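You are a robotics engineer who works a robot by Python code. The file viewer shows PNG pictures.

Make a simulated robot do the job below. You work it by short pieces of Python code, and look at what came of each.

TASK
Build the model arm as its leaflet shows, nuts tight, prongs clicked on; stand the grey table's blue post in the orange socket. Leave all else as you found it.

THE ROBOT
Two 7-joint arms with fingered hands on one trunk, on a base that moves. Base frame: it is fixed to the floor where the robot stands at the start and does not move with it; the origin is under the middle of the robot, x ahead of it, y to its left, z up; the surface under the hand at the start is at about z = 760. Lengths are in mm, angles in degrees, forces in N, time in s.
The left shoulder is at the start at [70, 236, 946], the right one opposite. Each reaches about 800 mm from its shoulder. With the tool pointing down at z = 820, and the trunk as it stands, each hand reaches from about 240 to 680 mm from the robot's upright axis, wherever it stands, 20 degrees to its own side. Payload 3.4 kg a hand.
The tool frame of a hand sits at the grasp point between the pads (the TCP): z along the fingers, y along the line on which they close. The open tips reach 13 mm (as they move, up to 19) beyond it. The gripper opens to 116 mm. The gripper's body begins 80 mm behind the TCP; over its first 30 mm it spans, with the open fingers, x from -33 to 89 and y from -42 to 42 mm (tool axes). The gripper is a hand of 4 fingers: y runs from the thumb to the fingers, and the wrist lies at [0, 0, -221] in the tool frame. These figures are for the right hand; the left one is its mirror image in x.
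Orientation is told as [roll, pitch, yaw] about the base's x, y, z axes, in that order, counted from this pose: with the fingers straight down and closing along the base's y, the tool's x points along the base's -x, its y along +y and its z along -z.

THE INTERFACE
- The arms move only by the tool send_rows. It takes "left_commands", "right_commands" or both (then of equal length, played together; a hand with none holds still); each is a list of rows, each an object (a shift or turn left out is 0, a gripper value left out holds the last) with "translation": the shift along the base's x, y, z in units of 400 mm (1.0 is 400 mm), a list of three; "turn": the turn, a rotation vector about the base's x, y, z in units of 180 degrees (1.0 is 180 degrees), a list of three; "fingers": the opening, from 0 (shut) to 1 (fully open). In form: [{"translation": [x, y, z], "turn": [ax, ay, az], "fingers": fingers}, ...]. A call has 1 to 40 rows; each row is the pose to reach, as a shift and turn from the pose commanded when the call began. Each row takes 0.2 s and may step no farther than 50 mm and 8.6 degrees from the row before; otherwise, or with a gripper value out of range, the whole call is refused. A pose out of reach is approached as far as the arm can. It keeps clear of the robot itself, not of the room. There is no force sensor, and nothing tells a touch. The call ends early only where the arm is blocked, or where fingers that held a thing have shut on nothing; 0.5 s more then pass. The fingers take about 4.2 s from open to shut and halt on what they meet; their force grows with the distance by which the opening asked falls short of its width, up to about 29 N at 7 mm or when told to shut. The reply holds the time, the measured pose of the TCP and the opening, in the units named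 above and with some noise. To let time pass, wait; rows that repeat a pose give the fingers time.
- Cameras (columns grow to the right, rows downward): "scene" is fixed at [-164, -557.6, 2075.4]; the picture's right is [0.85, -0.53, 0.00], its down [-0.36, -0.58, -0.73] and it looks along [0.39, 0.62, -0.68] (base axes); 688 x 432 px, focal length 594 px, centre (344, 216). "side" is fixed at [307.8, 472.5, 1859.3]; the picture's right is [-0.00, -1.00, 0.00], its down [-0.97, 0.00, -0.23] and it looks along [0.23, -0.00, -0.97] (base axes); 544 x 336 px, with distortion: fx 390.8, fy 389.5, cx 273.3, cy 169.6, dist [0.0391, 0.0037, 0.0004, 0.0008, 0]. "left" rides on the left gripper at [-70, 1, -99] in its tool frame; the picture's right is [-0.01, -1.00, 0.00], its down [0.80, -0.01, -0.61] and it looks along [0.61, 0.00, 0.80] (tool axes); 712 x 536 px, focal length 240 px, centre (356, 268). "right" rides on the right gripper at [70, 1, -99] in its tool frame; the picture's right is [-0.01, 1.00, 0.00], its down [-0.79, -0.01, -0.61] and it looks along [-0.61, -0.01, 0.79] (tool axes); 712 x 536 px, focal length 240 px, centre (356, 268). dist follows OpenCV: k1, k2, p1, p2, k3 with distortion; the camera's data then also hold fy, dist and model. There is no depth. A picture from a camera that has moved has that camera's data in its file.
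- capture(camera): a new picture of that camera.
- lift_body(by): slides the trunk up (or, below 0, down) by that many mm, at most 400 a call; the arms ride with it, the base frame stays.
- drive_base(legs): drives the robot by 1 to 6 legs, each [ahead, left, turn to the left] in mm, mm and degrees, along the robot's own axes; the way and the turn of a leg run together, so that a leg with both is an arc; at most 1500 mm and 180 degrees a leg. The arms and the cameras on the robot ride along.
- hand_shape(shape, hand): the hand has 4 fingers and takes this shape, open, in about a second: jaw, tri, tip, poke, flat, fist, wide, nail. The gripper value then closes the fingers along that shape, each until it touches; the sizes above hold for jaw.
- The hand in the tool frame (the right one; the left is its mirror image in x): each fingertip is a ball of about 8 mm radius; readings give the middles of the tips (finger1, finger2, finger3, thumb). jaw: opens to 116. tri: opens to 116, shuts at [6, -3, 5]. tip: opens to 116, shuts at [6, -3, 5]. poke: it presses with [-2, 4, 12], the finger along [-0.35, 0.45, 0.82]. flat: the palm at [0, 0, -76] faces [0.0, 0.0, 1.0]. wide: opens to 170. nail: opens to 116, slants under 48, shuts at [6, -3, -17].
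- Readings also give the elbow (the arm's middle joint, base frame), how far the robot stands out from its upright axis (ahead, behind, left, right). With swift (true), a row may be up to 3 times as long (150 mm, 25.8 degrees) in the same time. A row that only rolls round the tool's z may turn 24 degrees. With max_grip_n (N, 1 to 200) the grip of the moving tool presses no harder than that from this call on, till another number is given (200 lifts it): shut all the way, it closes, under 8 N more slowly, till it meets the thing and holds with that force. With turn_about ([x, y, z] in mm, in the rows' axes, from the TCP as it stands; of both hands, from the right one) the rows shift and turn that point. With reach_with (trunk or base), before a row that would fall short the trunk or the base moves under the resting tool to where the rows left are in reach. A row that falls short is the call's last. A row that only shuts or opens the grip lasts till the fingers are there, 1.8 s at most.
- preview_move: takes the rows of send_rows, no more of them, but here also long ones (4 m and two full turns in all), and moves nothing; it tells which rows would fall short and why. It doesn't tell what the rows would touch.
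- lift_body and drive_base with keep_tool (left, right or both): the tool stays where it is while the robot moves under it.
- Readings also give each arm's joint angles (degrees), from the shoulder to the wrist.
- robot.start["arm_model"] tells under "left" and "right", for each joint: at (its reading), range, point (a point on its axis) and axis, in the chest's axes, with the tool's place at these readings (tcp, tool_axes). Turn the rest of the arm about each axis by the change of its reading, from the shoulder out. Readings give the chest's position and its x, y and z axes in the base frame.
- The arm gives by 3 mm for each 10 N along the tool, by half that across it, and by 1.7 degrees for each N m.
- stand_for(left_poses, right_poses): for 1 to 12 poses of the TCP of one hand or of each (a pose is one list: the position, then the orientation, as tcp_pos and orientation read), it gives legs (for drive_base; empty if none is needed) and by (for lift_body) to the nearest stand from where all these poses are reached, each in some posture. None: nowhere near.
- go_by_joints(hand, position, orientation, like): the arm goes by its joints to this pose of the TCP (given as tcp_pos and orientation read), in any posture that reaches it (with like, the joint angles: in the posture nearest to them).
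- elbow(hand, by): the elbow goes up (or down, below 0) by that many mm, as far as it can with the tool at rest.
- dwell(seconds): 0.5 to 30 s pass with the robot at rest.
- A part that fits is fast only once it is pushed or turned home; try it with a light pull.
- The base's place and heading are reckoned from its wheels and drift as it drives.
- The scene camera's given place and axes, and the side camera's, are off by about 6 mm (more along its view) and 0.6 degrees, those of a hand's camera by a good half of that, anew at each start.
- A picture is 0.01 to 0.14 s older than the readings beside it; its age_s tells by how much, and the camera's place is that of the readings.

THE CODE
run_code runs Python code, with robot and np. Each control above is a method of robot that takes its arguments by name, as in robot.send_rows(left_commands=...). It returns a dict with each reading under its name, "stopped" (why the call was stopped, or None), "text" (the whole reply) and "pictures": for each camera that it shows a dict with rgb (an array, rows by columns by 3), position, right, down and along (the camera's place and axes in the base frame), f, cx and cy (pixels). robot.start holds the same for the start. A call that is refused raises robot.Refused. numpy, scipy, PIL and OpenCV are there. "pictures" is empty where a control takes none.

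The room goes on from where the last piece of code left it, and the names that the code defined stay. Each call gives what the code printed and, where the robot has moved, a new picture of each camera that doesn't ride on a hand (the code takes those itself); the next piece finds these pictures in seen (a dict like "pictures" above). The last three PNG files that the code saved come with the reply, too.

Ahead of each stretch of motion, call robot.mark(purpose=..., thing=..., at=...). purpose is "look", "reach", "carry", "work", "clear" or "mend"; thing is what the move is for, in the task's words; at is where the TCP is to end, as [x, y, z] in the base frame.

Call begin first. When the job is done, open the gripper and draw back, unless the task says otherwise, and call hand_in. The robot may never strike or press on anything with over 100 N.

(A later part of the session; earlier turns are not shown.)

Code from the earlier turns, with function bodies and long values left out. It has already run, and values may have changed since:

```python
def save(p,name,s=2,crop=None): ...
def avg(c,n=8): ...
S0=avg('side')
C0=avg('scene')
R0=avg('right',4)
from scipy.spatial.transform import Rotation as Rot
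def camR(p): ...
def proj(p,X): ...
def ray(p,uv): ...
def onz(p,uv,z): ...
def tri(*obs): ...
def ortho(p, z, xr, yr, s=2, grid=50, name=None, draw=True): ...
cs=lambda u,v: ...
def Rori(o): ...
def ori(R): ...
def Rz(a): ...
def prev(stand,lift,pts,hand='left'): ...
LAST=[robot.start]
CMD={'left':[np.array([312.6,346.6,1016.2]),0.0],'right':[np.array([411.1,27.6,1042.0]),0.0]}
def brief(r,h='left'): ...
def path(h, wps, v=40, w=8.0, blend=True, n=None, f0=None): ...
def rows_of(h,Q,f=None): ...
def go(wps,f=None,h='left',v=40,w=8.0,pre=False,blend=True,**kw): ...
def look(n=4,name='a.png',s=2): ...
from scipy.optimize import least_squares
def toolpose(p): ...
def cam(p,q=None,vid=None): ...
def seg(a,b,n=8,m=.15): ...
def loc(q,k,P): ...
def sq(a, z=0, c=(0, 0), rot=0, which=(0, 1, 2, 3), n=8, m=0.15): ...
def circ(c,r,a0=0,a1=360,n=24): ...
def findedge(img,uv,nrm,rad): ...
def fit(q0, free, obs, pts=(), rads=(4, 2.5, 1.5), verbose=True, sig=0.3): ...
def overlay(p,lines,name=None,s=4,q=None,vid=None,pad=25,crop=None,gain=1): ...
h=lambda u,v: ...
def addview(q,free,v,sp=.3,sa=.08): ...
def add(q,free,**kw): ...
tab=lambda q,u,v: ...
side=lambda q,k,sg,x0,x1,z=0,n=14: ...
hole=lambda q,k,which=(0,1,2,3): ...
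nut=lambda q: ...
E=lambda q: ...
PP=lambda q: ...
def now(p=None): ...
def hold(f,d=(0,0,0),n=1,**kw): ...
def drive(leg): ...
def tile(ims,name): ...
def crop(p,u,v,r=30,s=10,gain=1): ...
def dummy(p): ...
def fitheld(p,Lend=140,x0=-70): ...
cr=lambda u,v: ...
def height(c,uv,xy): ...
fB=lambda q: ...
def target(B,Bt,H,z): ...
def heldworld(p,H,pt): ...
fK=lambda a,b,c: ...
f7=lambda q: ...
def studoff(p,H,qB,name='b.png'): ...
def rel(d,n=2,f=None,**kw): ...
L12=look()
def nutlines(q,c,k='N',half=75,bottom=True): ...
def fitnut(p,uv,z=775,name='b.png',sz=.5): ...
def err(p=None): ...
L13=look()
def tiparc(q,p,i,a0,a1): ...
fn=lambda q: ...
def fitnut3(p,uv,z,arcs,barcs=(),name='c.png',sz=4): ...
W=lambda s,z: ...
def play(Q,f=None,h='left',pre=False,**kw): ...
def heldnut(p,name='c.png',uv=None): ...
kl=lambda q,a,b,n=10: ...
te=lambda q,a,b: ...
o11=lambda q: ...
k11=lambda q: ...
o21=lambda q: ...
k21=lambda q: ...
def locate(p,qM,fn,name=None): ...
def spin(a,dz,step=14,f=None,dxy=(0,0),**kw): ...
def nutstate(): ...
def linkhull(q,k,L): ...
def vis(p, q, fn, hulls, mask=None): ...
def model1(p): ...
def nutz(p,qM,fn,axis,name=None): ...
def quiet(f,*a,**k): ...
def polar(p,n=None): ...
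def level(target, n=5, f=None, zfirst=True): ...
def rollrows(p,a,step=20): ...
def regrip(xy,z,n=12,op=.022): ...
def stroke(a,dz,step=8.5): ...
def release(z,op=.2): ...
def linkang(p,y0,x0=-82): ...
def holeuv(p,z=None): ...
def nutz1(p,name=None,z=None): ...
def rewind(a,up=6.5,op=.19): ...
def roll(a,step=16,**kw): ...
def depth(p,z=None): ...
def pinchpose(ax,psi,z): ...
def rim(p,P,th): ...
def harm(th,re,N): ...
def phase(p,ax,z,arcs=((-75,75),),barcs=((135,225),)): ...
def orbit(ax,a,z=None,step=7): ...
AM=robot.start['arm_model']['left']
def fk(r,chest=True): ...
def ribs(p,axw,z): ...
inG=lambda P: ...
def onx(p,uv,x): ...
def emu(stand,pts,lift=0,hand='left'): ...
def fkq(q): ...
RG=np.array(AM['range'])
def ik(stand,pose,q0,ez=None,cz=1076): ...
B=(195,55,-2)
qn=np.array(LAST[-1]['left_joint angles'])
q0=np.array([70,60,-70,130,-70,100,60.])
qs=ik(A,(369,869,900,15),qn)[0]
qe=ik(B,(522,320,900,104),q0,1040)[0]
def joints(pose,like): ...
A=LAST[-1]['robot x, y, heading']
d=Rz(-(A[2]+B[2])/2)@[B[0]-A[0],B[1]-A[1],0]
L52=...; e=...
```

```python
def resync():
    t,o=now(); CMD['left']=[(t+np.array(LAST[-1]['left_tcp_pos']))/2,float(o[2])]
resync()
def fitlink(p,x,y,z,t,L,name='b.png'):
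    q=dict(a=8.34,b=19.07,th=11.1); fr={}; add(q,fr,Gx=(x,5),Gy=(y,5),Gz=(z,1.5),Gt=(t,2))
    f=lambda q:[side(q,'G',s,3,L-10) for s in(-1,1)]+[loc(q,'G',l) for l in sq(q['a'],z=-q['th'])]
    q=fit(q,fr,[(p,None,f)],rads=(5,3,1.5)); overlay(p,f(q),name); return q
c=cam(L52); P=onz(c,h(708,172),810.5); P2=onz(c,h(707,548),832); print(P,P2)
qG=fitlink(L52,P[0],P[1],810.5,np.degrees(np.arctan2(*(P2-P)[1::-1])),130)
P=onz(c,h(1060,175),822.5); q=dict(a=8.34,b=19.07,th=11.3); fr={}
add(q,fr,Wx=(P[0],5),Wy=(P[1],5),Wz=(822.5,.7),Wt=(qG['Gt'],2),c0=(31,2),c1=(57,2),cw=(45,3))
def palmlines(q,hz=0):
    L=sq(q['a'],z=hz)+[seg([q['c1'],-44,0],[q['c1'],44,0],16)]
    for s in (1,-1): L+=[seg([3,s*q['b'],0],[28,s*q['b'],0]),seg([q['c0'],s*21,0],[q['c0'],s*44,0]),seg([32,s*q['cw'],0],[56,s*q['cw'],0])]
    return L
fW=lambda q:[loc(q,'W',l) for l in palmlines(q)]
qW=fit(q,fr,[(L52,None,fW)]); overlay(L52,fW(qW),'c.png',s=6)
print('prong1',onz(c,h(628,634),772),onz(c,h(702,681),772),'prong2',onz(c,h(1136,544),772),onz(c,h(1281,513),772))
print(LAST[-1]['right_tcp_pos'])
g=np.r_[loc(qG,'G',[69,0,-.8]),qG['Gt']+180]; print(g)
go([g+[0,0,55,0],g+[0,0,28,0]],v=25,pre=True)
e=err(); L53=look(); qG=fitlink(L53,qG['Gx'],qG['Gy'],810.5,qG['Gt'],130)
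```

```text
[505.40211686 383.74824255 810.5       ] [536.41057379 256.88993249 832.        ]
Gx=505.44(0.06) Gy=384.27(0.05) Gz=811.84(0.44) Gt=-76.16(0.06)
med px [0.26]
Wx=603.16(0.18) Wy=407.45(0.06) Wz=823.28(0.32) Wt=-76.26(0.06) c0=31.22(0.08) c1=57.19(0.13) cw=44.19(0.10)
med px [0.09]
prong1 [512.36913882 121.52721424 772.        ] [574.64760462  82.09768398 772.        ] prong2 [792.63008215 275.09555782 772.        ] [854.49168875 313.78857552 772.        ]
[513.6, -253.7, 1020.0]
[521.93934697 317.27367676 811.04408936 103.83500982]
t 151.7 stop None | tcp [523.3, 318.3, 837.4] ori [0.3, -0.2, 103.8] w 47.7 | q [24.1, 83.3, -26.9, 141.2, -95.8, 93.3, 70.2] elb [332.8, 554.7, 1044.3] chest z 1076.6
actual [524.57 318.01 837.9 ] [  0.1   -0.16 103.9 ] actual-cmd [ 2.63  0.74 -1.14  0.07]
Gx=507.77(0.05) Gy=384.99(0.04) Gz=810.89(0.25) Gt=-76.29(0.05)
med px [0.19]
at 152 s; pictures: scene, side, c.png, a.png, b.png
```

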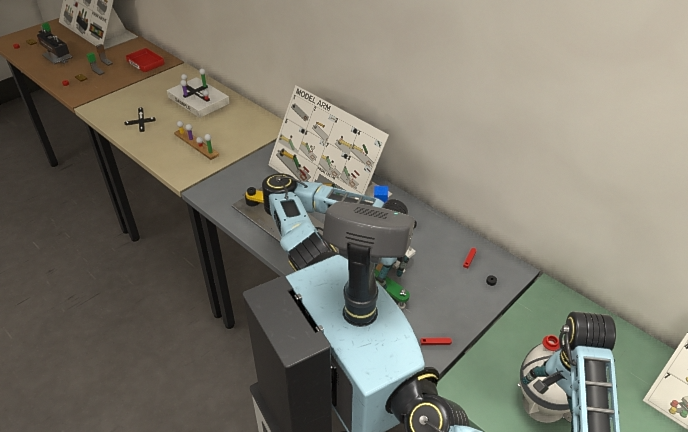

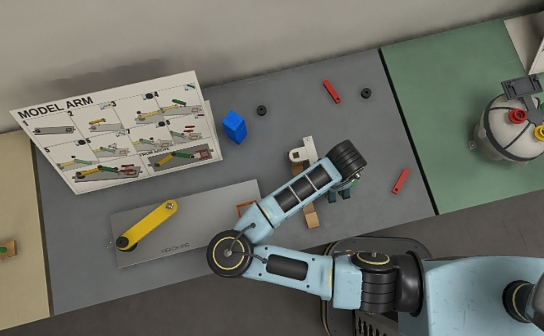

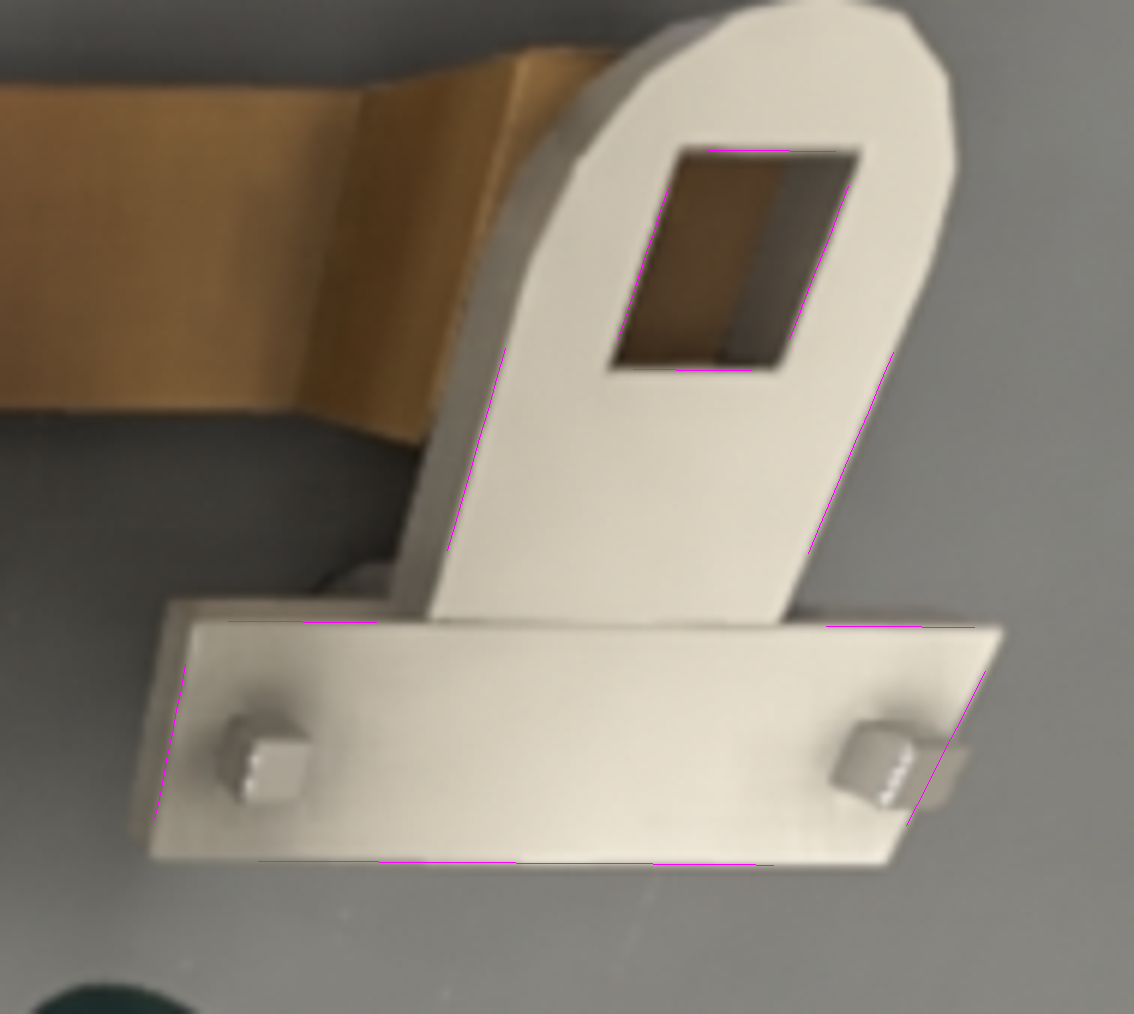

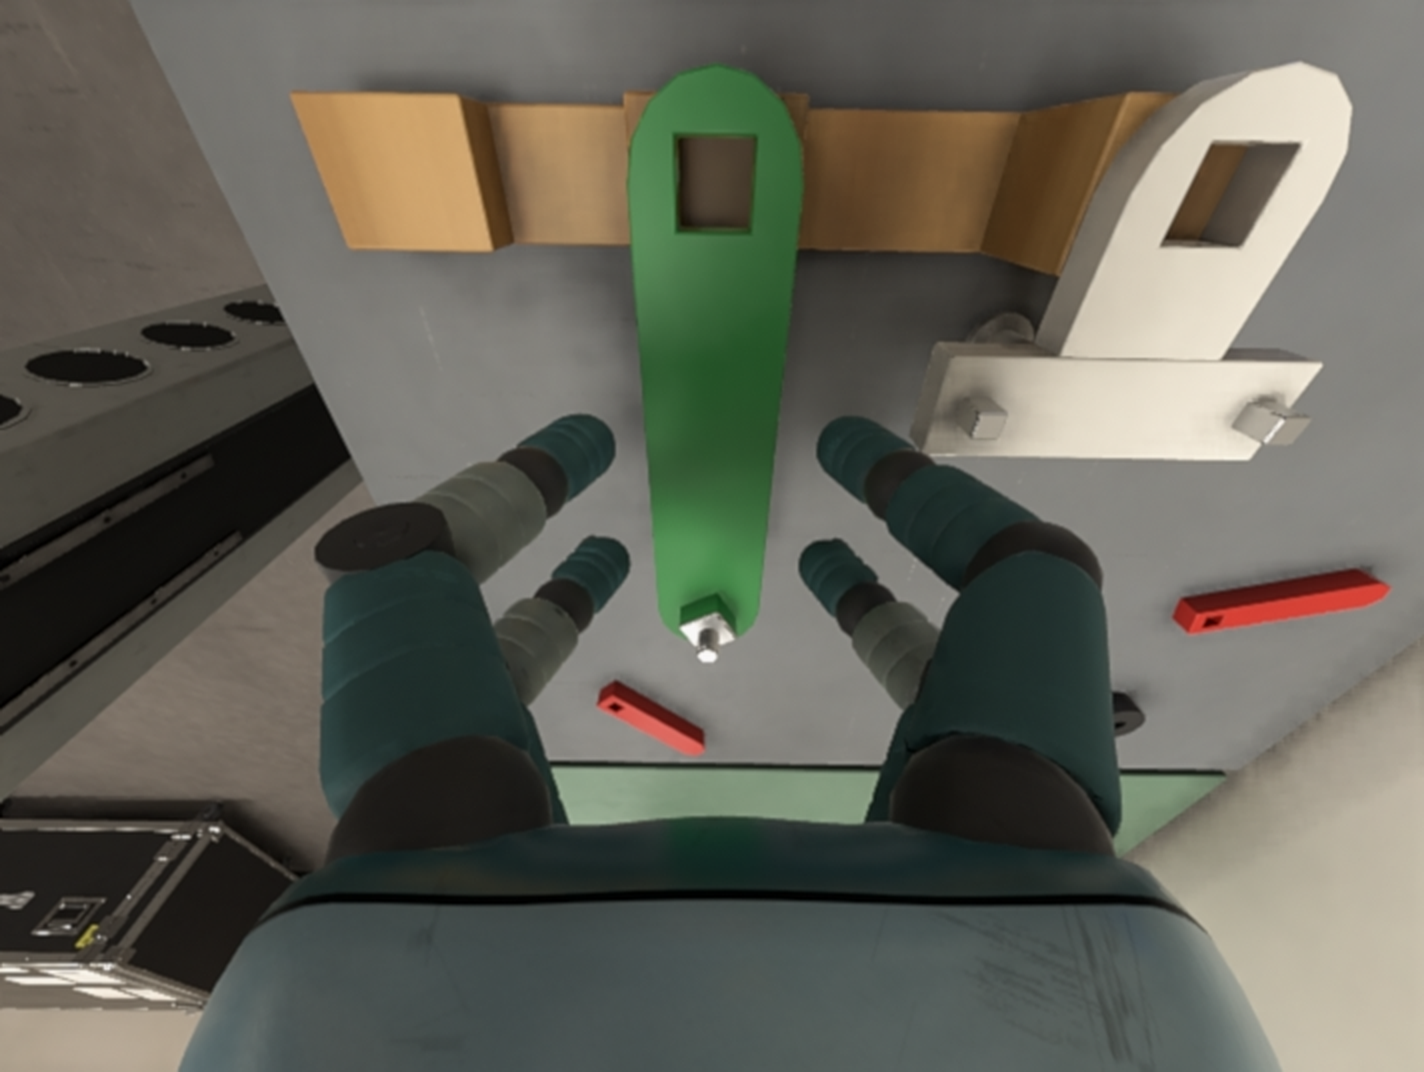

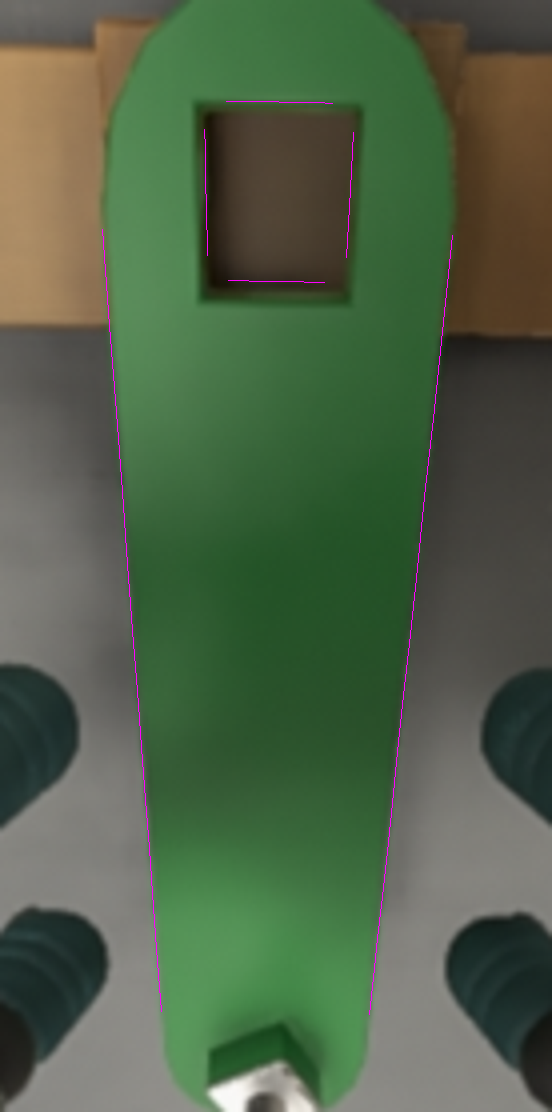

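```python
def tocmd(g,p):
    t,o=now(p); t[2]=(t[2]+p['rd']['left_tcp_pos'][2])/2; return np.array(g)-np.r_[t,o[2]]+np.r_[p['cmd'][0],p['cmd'][1]]
g=tocmd(np.r_[loc(qG,'G',[70,0,0])[:2],809.3,qG['Gt']+180],L53); print(g)
Q=path('left',[g],v=14); play(np.r_[Q,[g]],f=[None]*len(Q)+[0],max_grip_n=200)
e=err(); L54=look(name=None); print(LAST[-1]['left_fingertips']); H,_=fitheld(L54,120)
robot.mark(purpose='carry',thing='green link of the model arm',at=[455,675,818])
if abs(H['Hy'])<3 and abs(H['Ht'])<2:
    go([g+[0,0,82,0],(520,420,892,100),(505,640,880,90),(506,684,866,88)],v=38,pre=True)
    e=err(); L55=look(); H55,im=fitheld(L55,120)
```

```text
[520.45374133 316.53241742 810.43951083 103.64109563]
t 154.3 stop None | tcp [521.4, 318.9, 808.5] ori [0.3, -0.2, 103.8] w 32.4 | q [20.5, 83.2, -30.0, 140.9, -101.2, 89.3, 70.2] elb [328.9, 552.7, 1040.0] chest z 1076.6
actual [521.7  318.15 809.41] [  0.12  -0.15 103.9 ] actual-cmd [ 1.25  1.62 -1.03  0.26]
[[-18.7, 25.0, 3.5], [19.2, 23.6, 5.1], [18.9, -23.4, 4.8], [-18.3, -22.0, 4.2]]
Hx=-68.72(0.05) Hy=-0.82(0.09) Hz=6.96(0.28) Ht=0.38(0.03) Hp=2.68(0.18) Hr=-3.32(0.48)
med px [0.21]
t 157.7 stop None | tcp [507.1, 685.4, 863.9] ori [0.0, 0.1, 88.1] w 33.1 | q [39.2, 114.5, -59.1, 86.6, -69.4, 74.8, -24.6] elb [243.1, 550.0, 1156.2] chest z 1075.2
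actual [506.58 685.33 864.21] [-0.07  0.09 88.  ] actual-cmd [ 0.58  1.33 -1.79 -0.  ]
Hx=-69.56(0.05) Hy=-2.05(0.05) Hz=1.36(0.18) Ht=0.69(0.03) Hp=0.15(0.16) Hr=2.12(0.41)
med px [0.13]
at 158 s; pictures: scene, side, a.png
```

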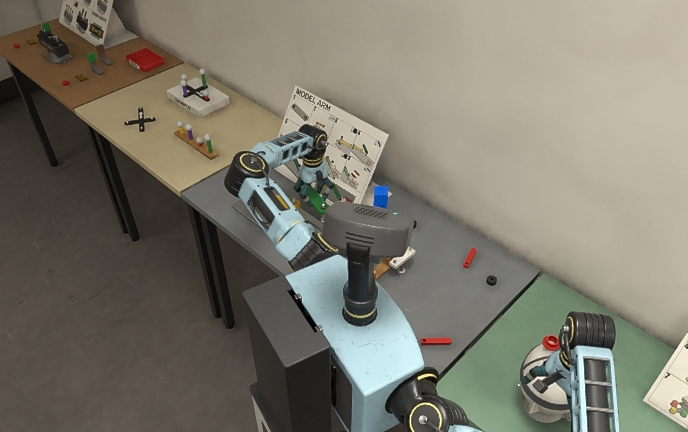

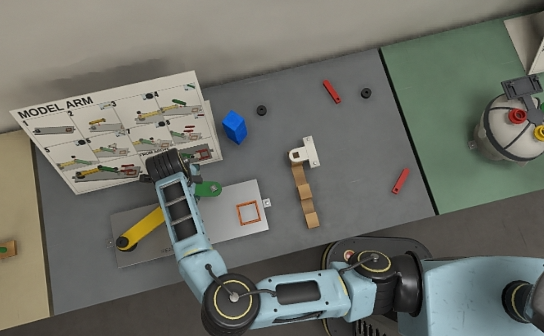

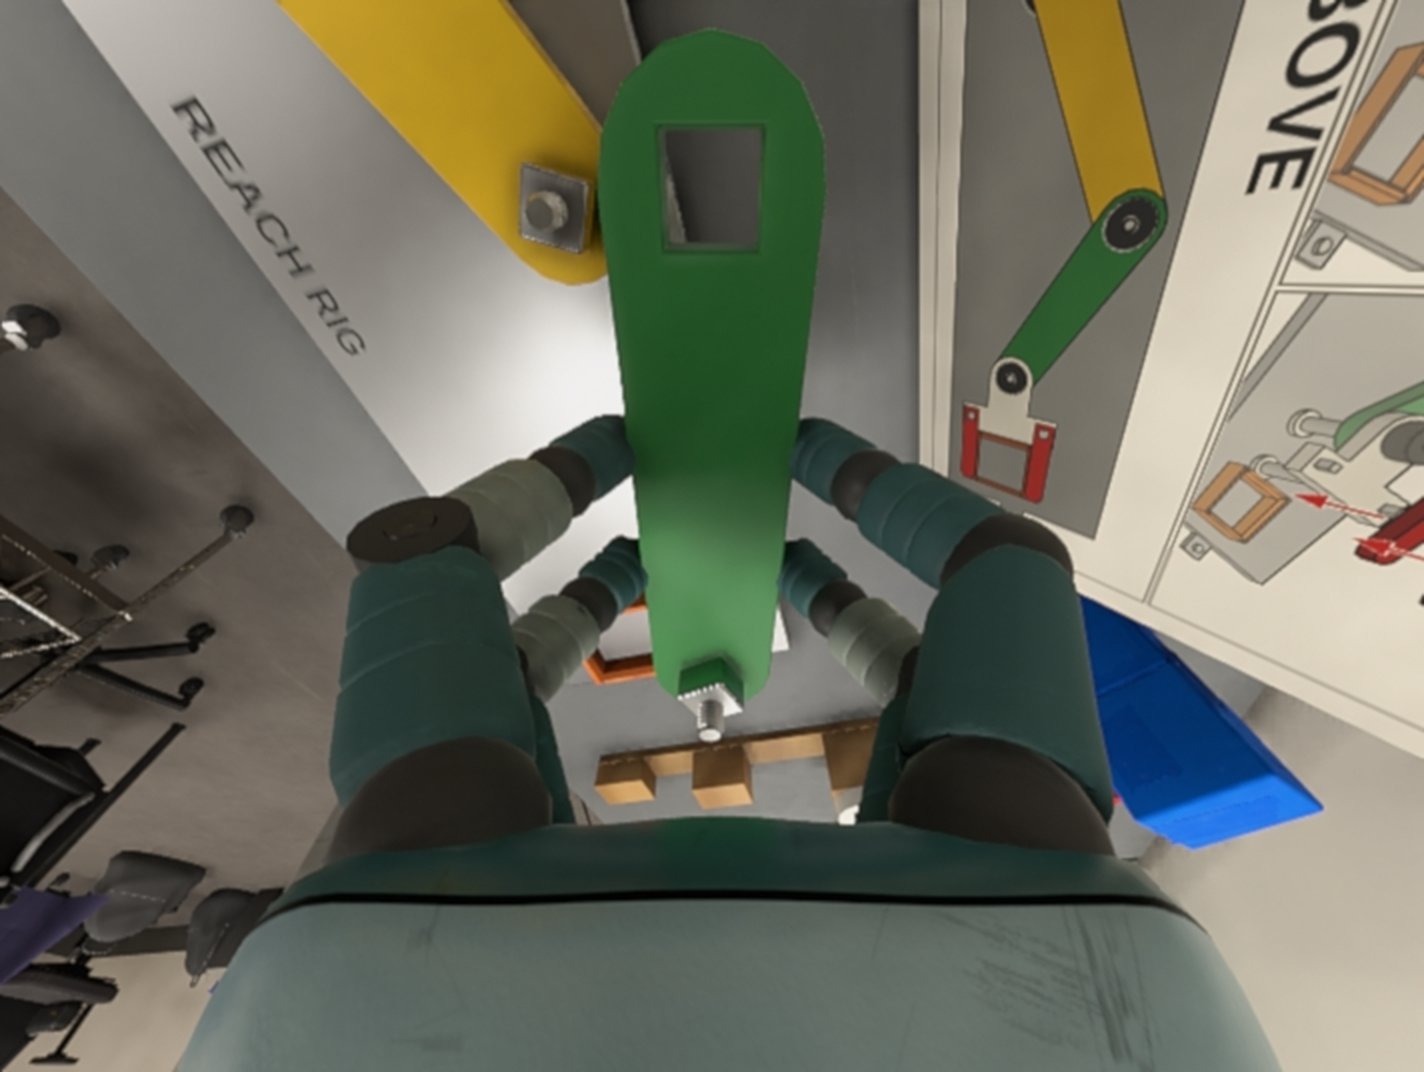

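```python
c=cam(L55); P=[onz(c,h(*u),819) for u in ((523,161),(589,180),(582,255),(518,236))]; print(np.round(P,1)); M=np.mean(P,0)
q=dict(b=19.07,bh=11.3); fr={}
add(q,fr,Bx=(M[0],5),By=(M[1],5),Bz=(819,1),Bt=(-103,5),s=(7.85,.2),sh=(10,1),sr=(3.07,.2),Yt=(-51.3,2))
def fB2(q):
    qq=dict(q,Yx=q['Bx'],Yy=q['By'],Yz=q['Bz']-q['bh'])
    return [loc(q,'B',l) for l in sq(q['s'],which=(0,2,3))+[circ([0,0,q['sh']],q['sr'],0,360,16)]]+[side(qq,'Y',-1,-60,-3),side(qq,'Y',1,-32,-10)]
qB3=fit(q,fr,[(L55,None,fB2)]); overlay(L55,fB2(qB3),'b.png',s=7,pad=8)
lc=np.array([[602.4,618.7,757.6],[497.5,1026.4,762.4],[751.3,657.2,1017.6]])+[8,-1,2]; n=np.cross(lc[1]-lc[0],lc[2]-lc[0]); n/=np.linalg.norm(n)
def onl(c,uv): v=ray(c,uv); return c['position']+v*((lc[0]-c['position'])@n)/(v@n)
a,b=onl(c,h(1240,20)),onl(c,h(1096,539)); ex=(b-a)/np.linalg.norm(b-a); ey=np.cross(n,ex)
ang=lambda u,v:np.degrees(np.arctan2((onl(c,h(*v))-onl(c,h(*u)))@ey,(onl(c,h(*v))-onl(c,h(*u)))@ex))
print('green',ang((1131,223),(1012,377)),'yellow',ang((1076,0),(1131,223)))
```

```text
[[461.5 759.3 819. ]
 [476.6 755.3 819. ]
 [471.9 739.5 819. ]
 [456.2 744.2 819. ]]
Bx=468.09(0.07) By=749.81(0.04) Bz=824.73(0.25) Bt=-105.88(0.52) s=7.77(0.04) sh=11.73(0.25) sr=2.98(0.04) Yt=-51.70(0.09)
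med px [0.21]
green 29.86942434317272 yellow -24.487520061401533
at 158 s; pictures: b.png
```

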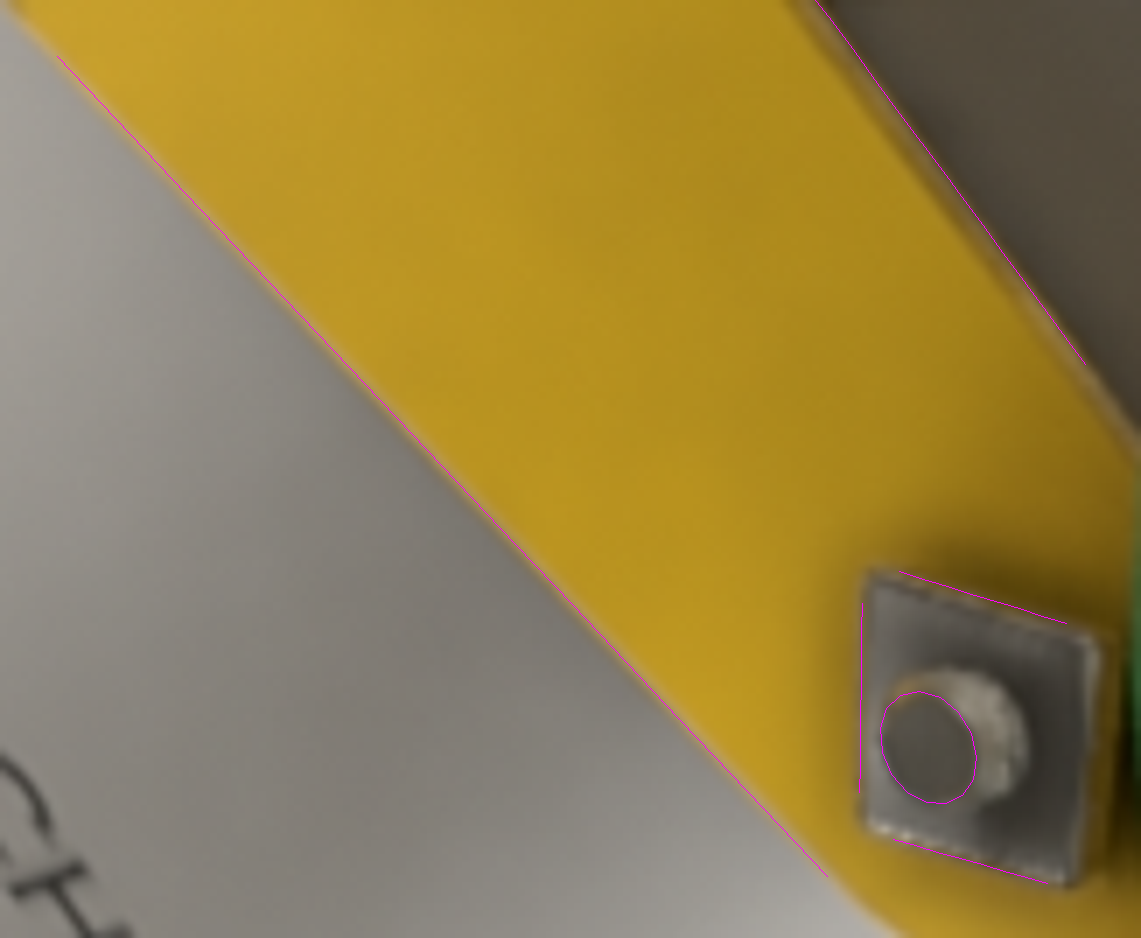

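```python
qB3.update(Bx=466.4,By=749.5,Bz=819,sh=10.5)
T=target([466.4,749.5],-106.3,H55,833.5); g=tocmd(T,L55); print(T,g)
go([g+[0,0,22,0],g],v=16,w=5)
e=err(); L56=look(); H56,_=fitheld(L56,120); d,qq=studoff(L56,H55,qB3)
```

```text
[448.03898232 682.37281071 833.5         73.01264942] [447.9751709  681.1084763  835.29477275  73.01311976]
t 159.6 stop None | tcp [449.2, 684.7, 833.4] ori [0.0, -0.1, 73.2] w 32.8 | q [43.8, 122.7, -73.2, 95.2, -67.2, 65.4, -43.1] elb [207.4, 534.7, 1170.1] chest z 1075.2
actual [449.04 683.74 833.78] [ 0.   -0.03 73.21] actual-cmd [ 1.06  2.63 -1.51  0.19]
Hx=-69.49(0.05) Hy=-1.06(0.10) Hz=-3.44(0.28) Ht=0.26(0.06) Hp=-2.50(0.20) Hr=-0.98(0.49)
med px [0.12]
Bx=467.04(0.03) By=749.13(0.03) sr=3.14(0.02) Ux=467.22(0.03) Uy=749.83(0.03) a=8.45(0.02)
med px [0.1]
stud - hole [-0.18 -0.7 ] hole bottom z 824.47
at 160 s; pictures: scene, side, a.png, b.png
```

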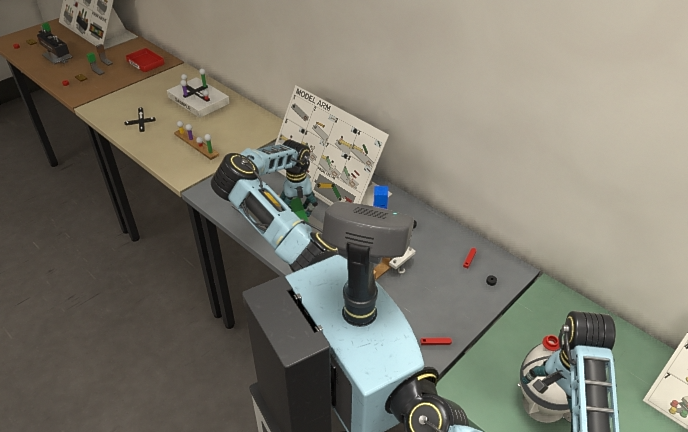

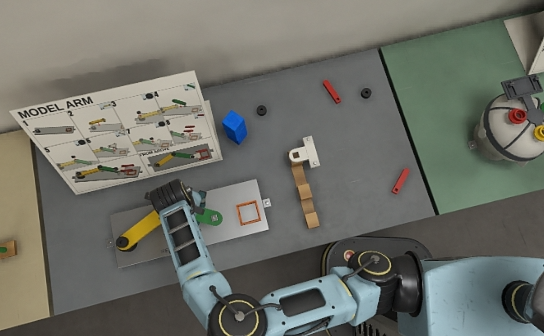

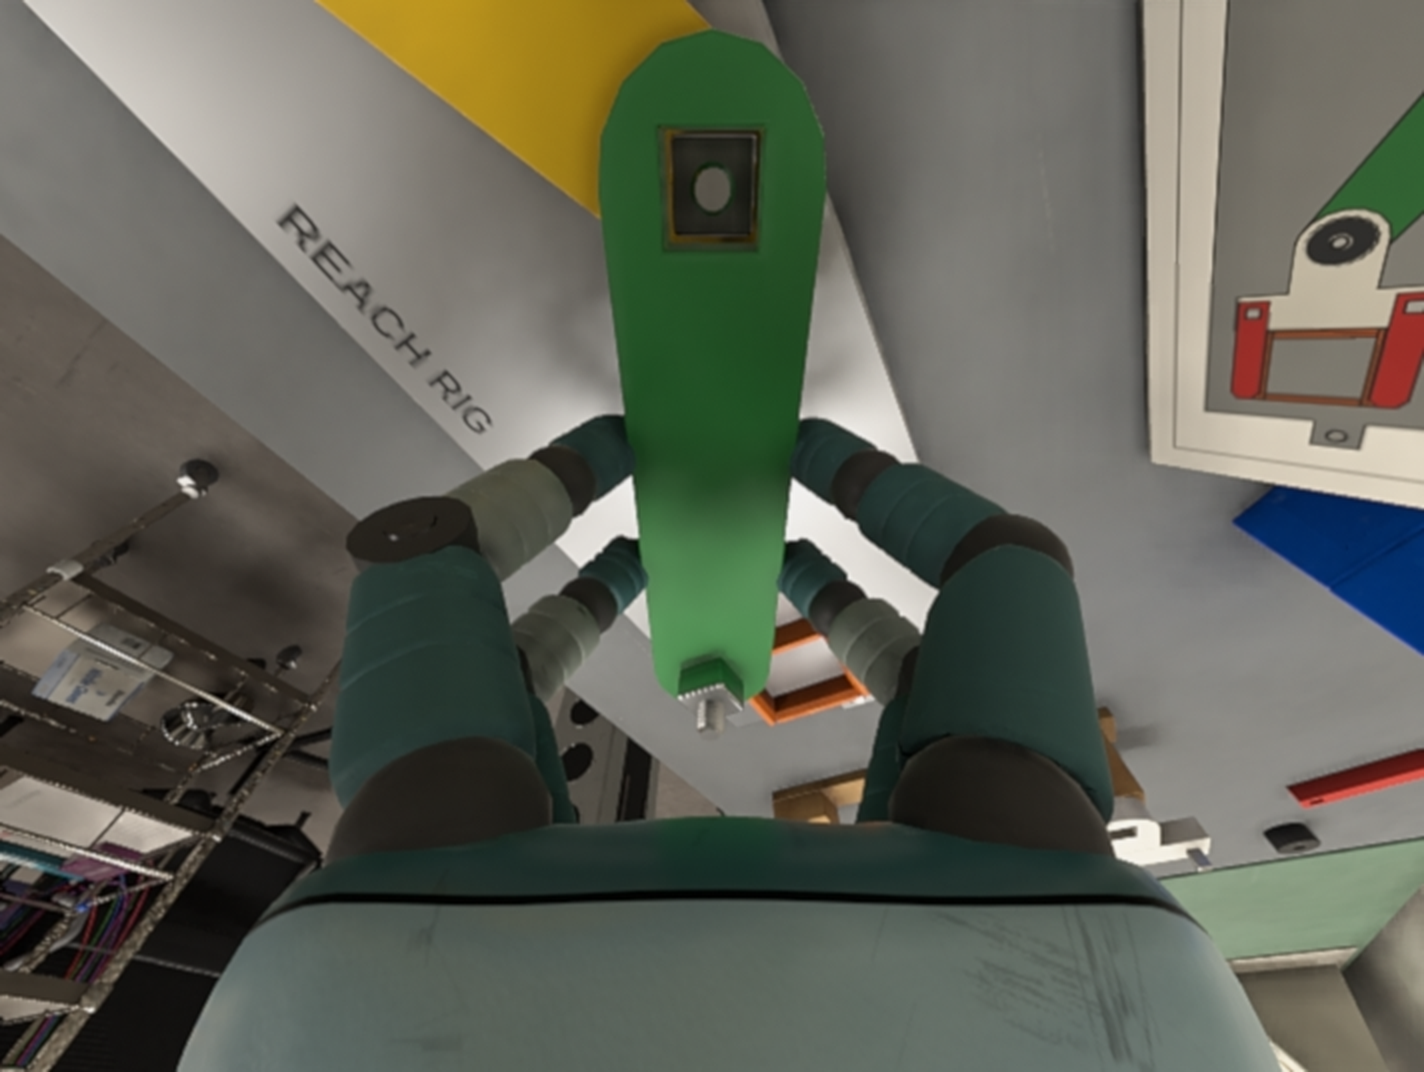

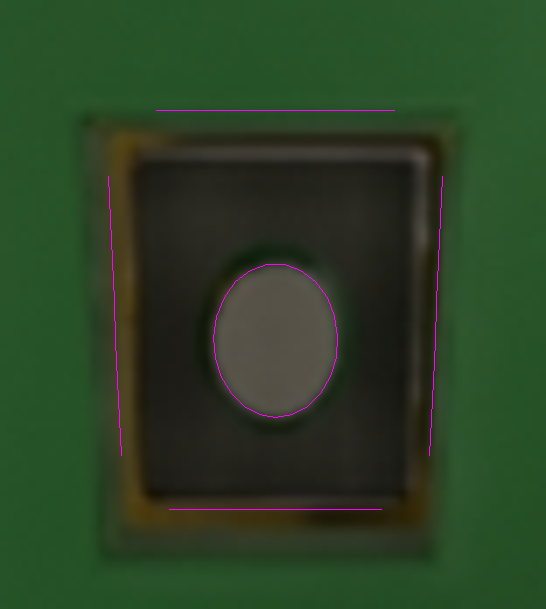

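```python
def fitheld(p,Lend=140,x0=-70,H0=None):
    q=dict(a=8.34,b=19.07,th=11.1); fr={}
    add(q,fr,Hx=(x0,5),Hy=(0,5),Hz=(1,3),Ht=(0,3),Hp=(0,2),Hr=(0,1))
    if H0: q.update({k:H0[k] for k in ('Hy','Hz','Ht')})
    d=dummy(p)
    f=lambda q:[side(q,'H',s,a,b,n=10) for s in(-1,1) for a,b in((3,-x0-32),(-x0+32,Lend))]+[loc(q,'H',l) for l in sq(q['a'],z=-q['th'])+sq(q['a'])]
    q=fit(q,fr,[(d,None,f)],rads=(2,1.3) if H0 else (4,2.5,1.3)); return q,overlay(d,f(q)[4:],q=q,s=7,pad=15)
H55,im1=fitheld(L55,120,-68.7,H55); H56,im2=fitheld(L56,120,-68.7,H55); tile([im1,im2],'c.png')
d,qq=studoff(L56,H55,qB3)
```

```text
Hx=-68.58(0.02) Hy=-2.04(0.03) Hz=1.33(0.14) Ht=0.70(0.03) Hp=0.13(0.13) Hr=1.80(0.31)
med px [0.19]
Hx=-68.42(0.03) Hy=-2.28(0.04) Hz=2.42(0.15) Ht=0.81(0.03) Hp=0.89(0.14) Hr=2.39(0.26)
med px [0.3]
Bx=467.04(0.03) By=749.13(0.03) sr=3.14(0.02) Ux=466.98(0.03) Uy=749.01(0.02) a=8.47(0.02)
med px [0.08]
stud - hole [0.06 0.12] hole bottom z 824.44
at 160 s; pictures: c.png, b.png
```

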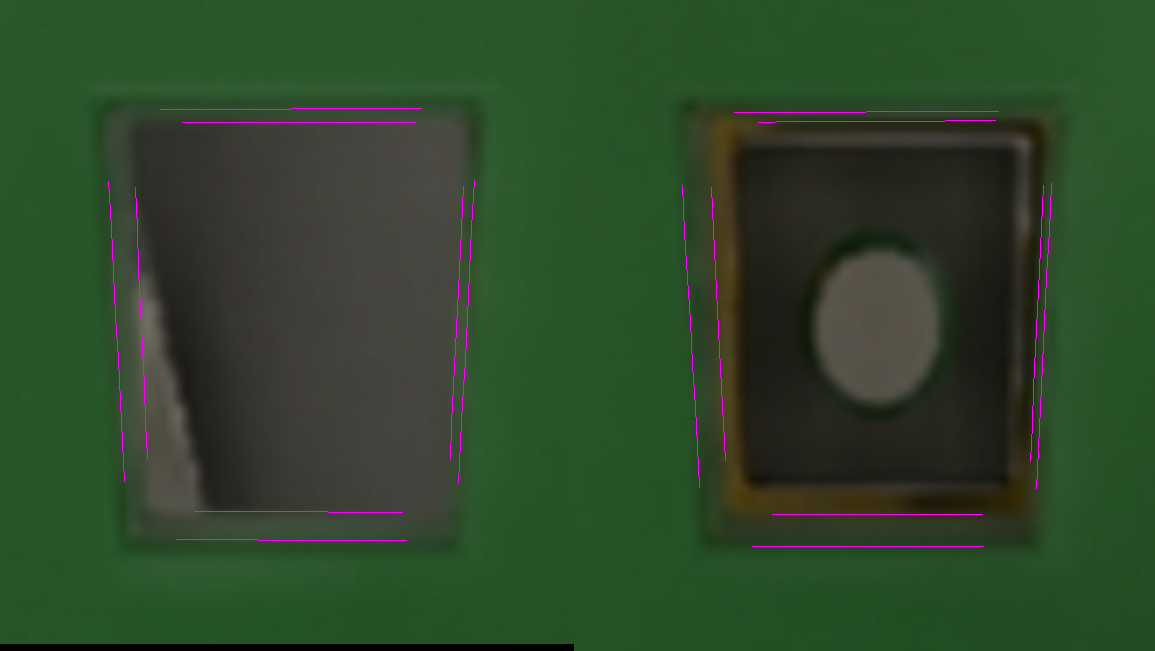

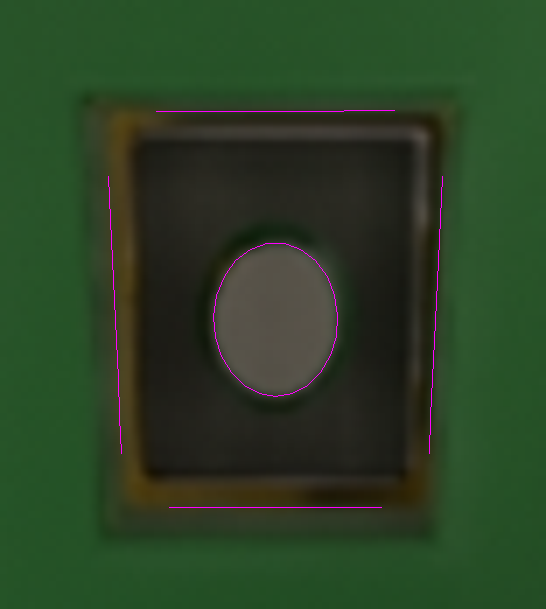

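```python
c=CMD['left']; p=np.r_[c[0],c[1]]
play([p+[.06,.12,z,0] for z in (-2,-4.5,-6.5,-9)])
e=err(); L57=look(name=None); H57,im1=fitheld(L57,120,-68.7,H55)
if e[2]<0 and abs(H57['Hz']-1.5)<2:
    rel([0,0,-7.5],n=3); e=err(); L58=look(); H58,im2=fitheld(L58,120,-68.7,H55); tile([crop(L57,357,92,45,8),crop(L58,357,92,45,8)],'b.png')
else: im1.save('b.png')
```

```text
t 161.6 stop None | tcp [449.7, 682.5, 824.9] ori [0.0, -0.2, 73.3] w 33.1 | q [43.6, 122.2, -74.1, 95.4, -67.5, 64.0, -42.8] elb [210.1, 536.1, 1168.5] chest z 1075.6
actual [449.29 682.41 825.  ] [-0.02 -0.08 73.33] actual-cmd [ 1.25  1.18 -1.3   0.31]
Hx=-68.61(0.03) Hy=-2.11(0.04) Hz=2.24(0.14) Ht=0.78(0.03) Hp=0.58(0.12) Hr=1.92(0.25)
med px [0.22]
t 162.5 stop None | tcp [450.1, 683.5, 819.6] ori [0.0, -0.2, 73.4] w 33.2 | q [43.4, 121.7, -74.8, 95.4, -67.8, 63.0, -42.6] elb [210.0, 536.5, 1167.2] chest z 1075.7
actual [449.38 683.11 819.23] [-0.13 -0.35 73.31] actual-cmd [1.35 1.88 0.44 0.29]
Hx=-68.68(0.03) Hy=-1.53(0.03) Hz=0.84(0.16) Ht=0.57(0.03) Hp=-0.33(0.13) Hr=-0.98(0.25)
med px [0.19]
at 163 s; pictures: scene, side, a.png, b.png
```

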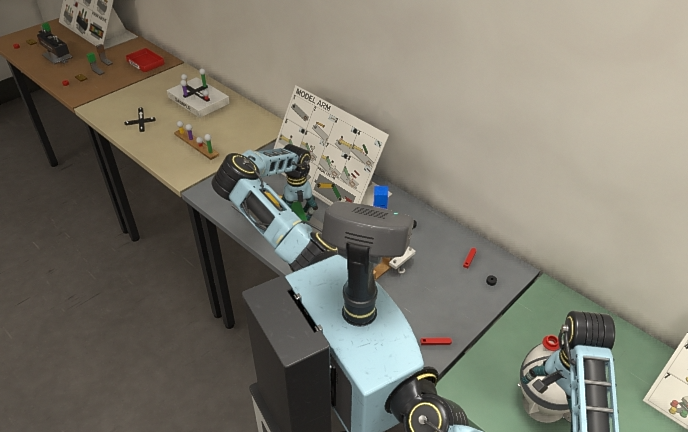

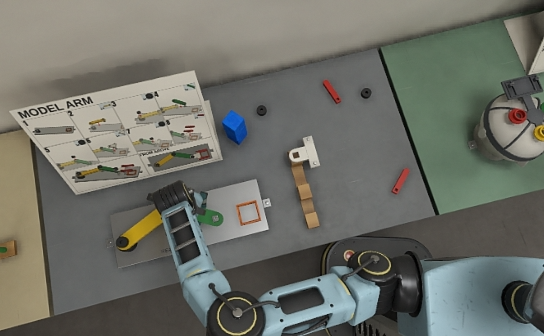

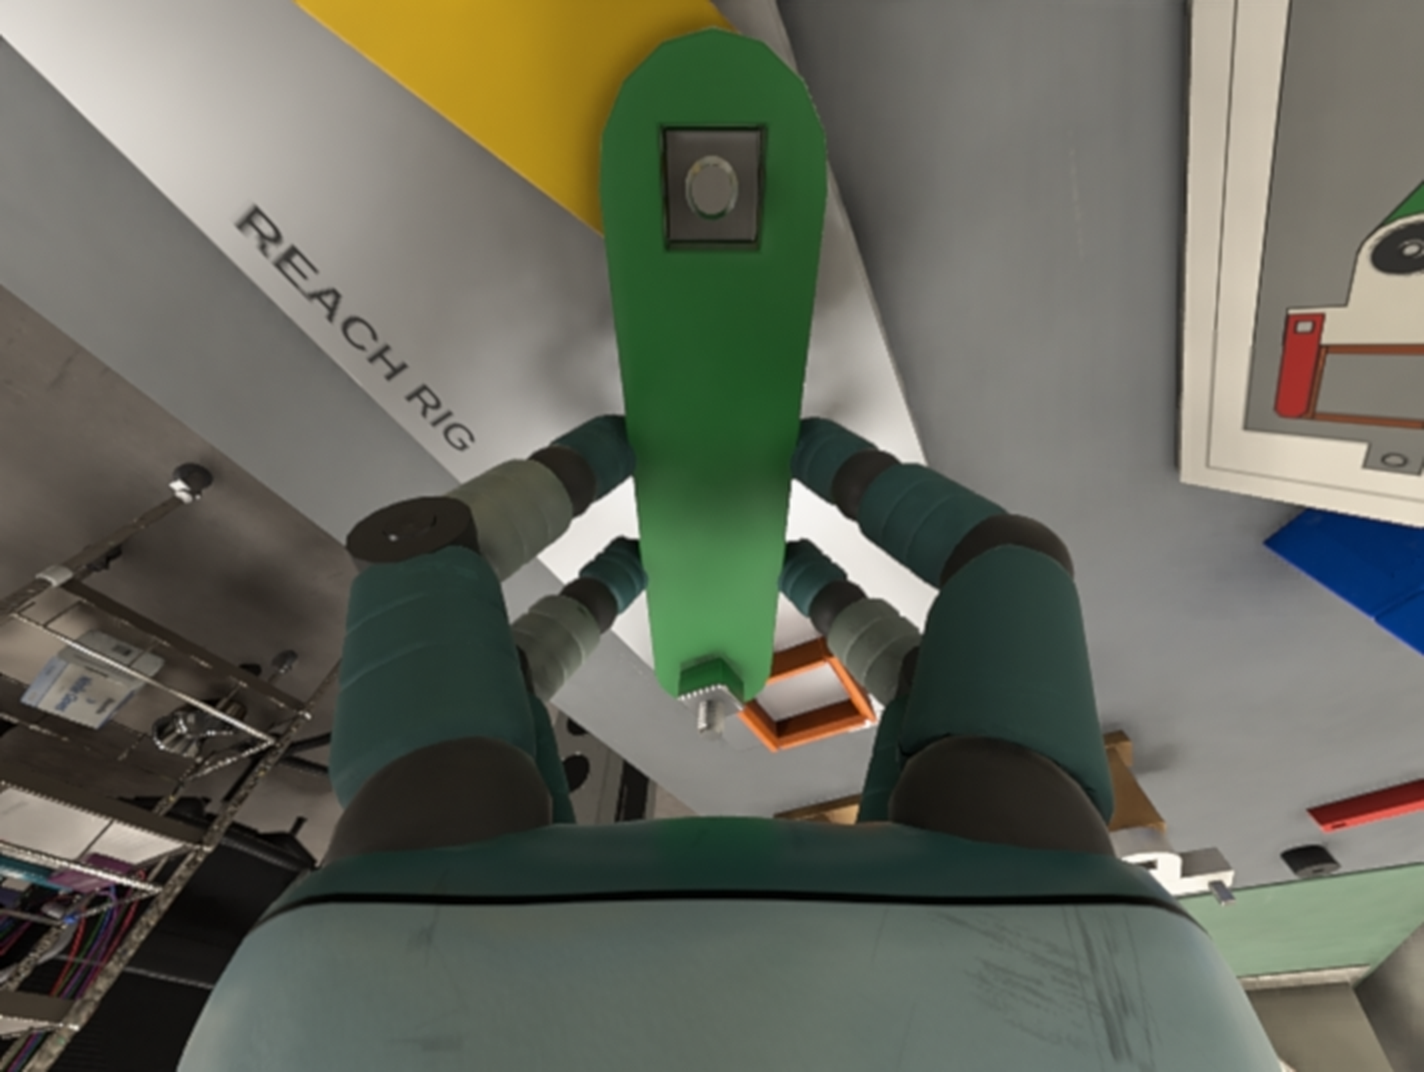

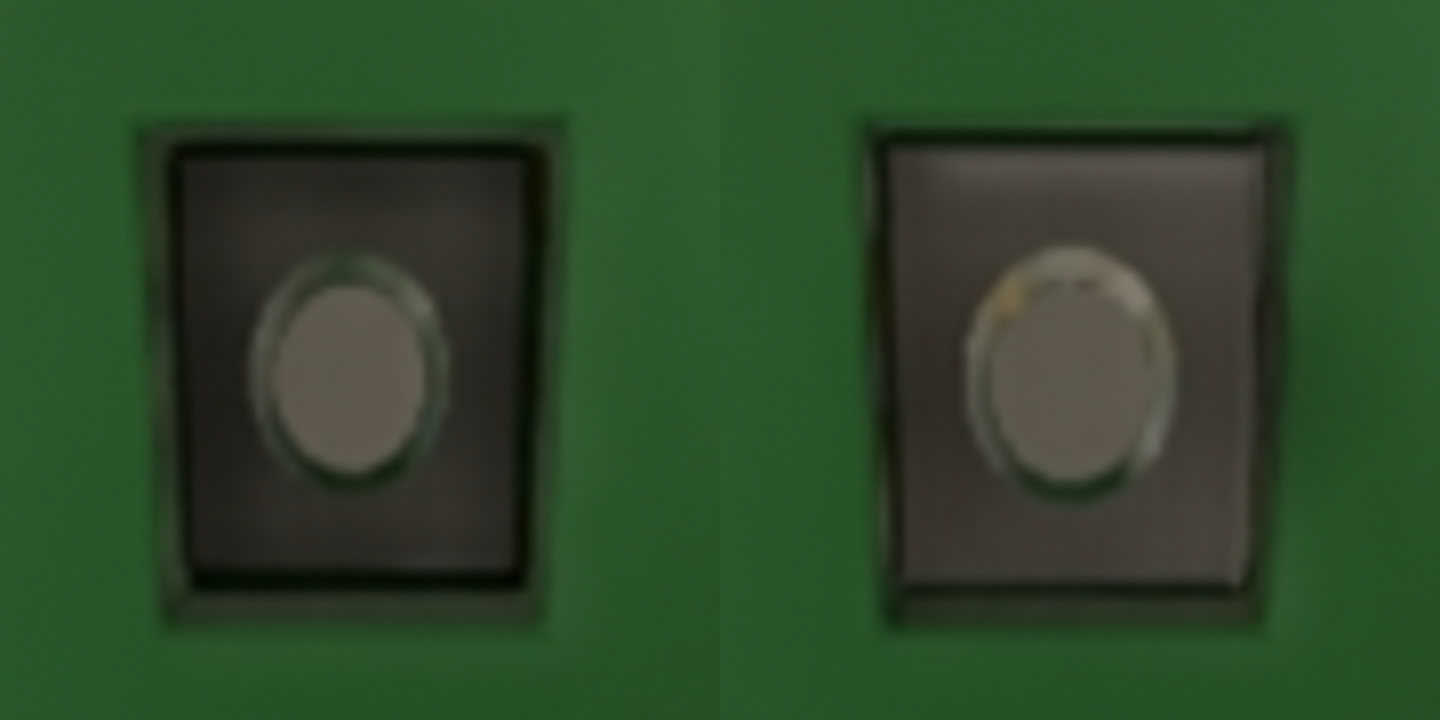

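```python
robot.mark(purpose='clear',thing='green link of the model arm',at=[449,683,870])
c=CMD['left']; p=np.r_[c[0],c[1]]
play([p+[0,0,z,0] for z in (1.2,1.2,10,28,44,52)],f=[None,.45,.45,.45,.45,.45])
L59=look(name='b.png')
robot.mark(purpose='reach',thing='second nut',at=[759,502,774])
Q=path('left',[(490,620,915,95),(640,490,918,150),(759,500,915,185)],v=42,w=8.4)
t=robot.preview_move(left_commands=rows_of('left',np.r_[Q,[[759,502,774,185]]]))['text']; print(t)
if t.startswith('every'):
    play(Q,f=.27); e=err(); L60=look()
```

```text
t 165.0 stop None | tcp [448.7, 682.4, 869.7] ori [0.0, -0.1, 73.3] w 52.4 | q [45.4, 125.2, -69.2, 95.6, -66.7, 71.1, -43.2] elb [198.7, 526.7, 1178.4] chest z 1076.1
every row is in reach
left fingertips at the last pose, as now bent (base frame): [[744.0, 468.0, 769.0], [782.0, 472.0, 768.0], [776.0, 539.0, 769.0], [738.0, 537.0, 768.0]]
t 168.7 stop None | tcp [761.5, 500.6, 915.2] ori [-0.1, -0.1, -174.9] w 30.2 | q [-50.6, 136.1, 23.7, 59.3, -47.1, 77.1, 91.4] elb [458.1, 458.4, 1186.5] chest z 1075.6
actual [761.48 500.23 915.92] [ -0.16  -0.05 185.14] actual-cmd [2.48 0.23 0.92 0.14]
at 169 s; pictures: scene, side, b.png, a.png
```

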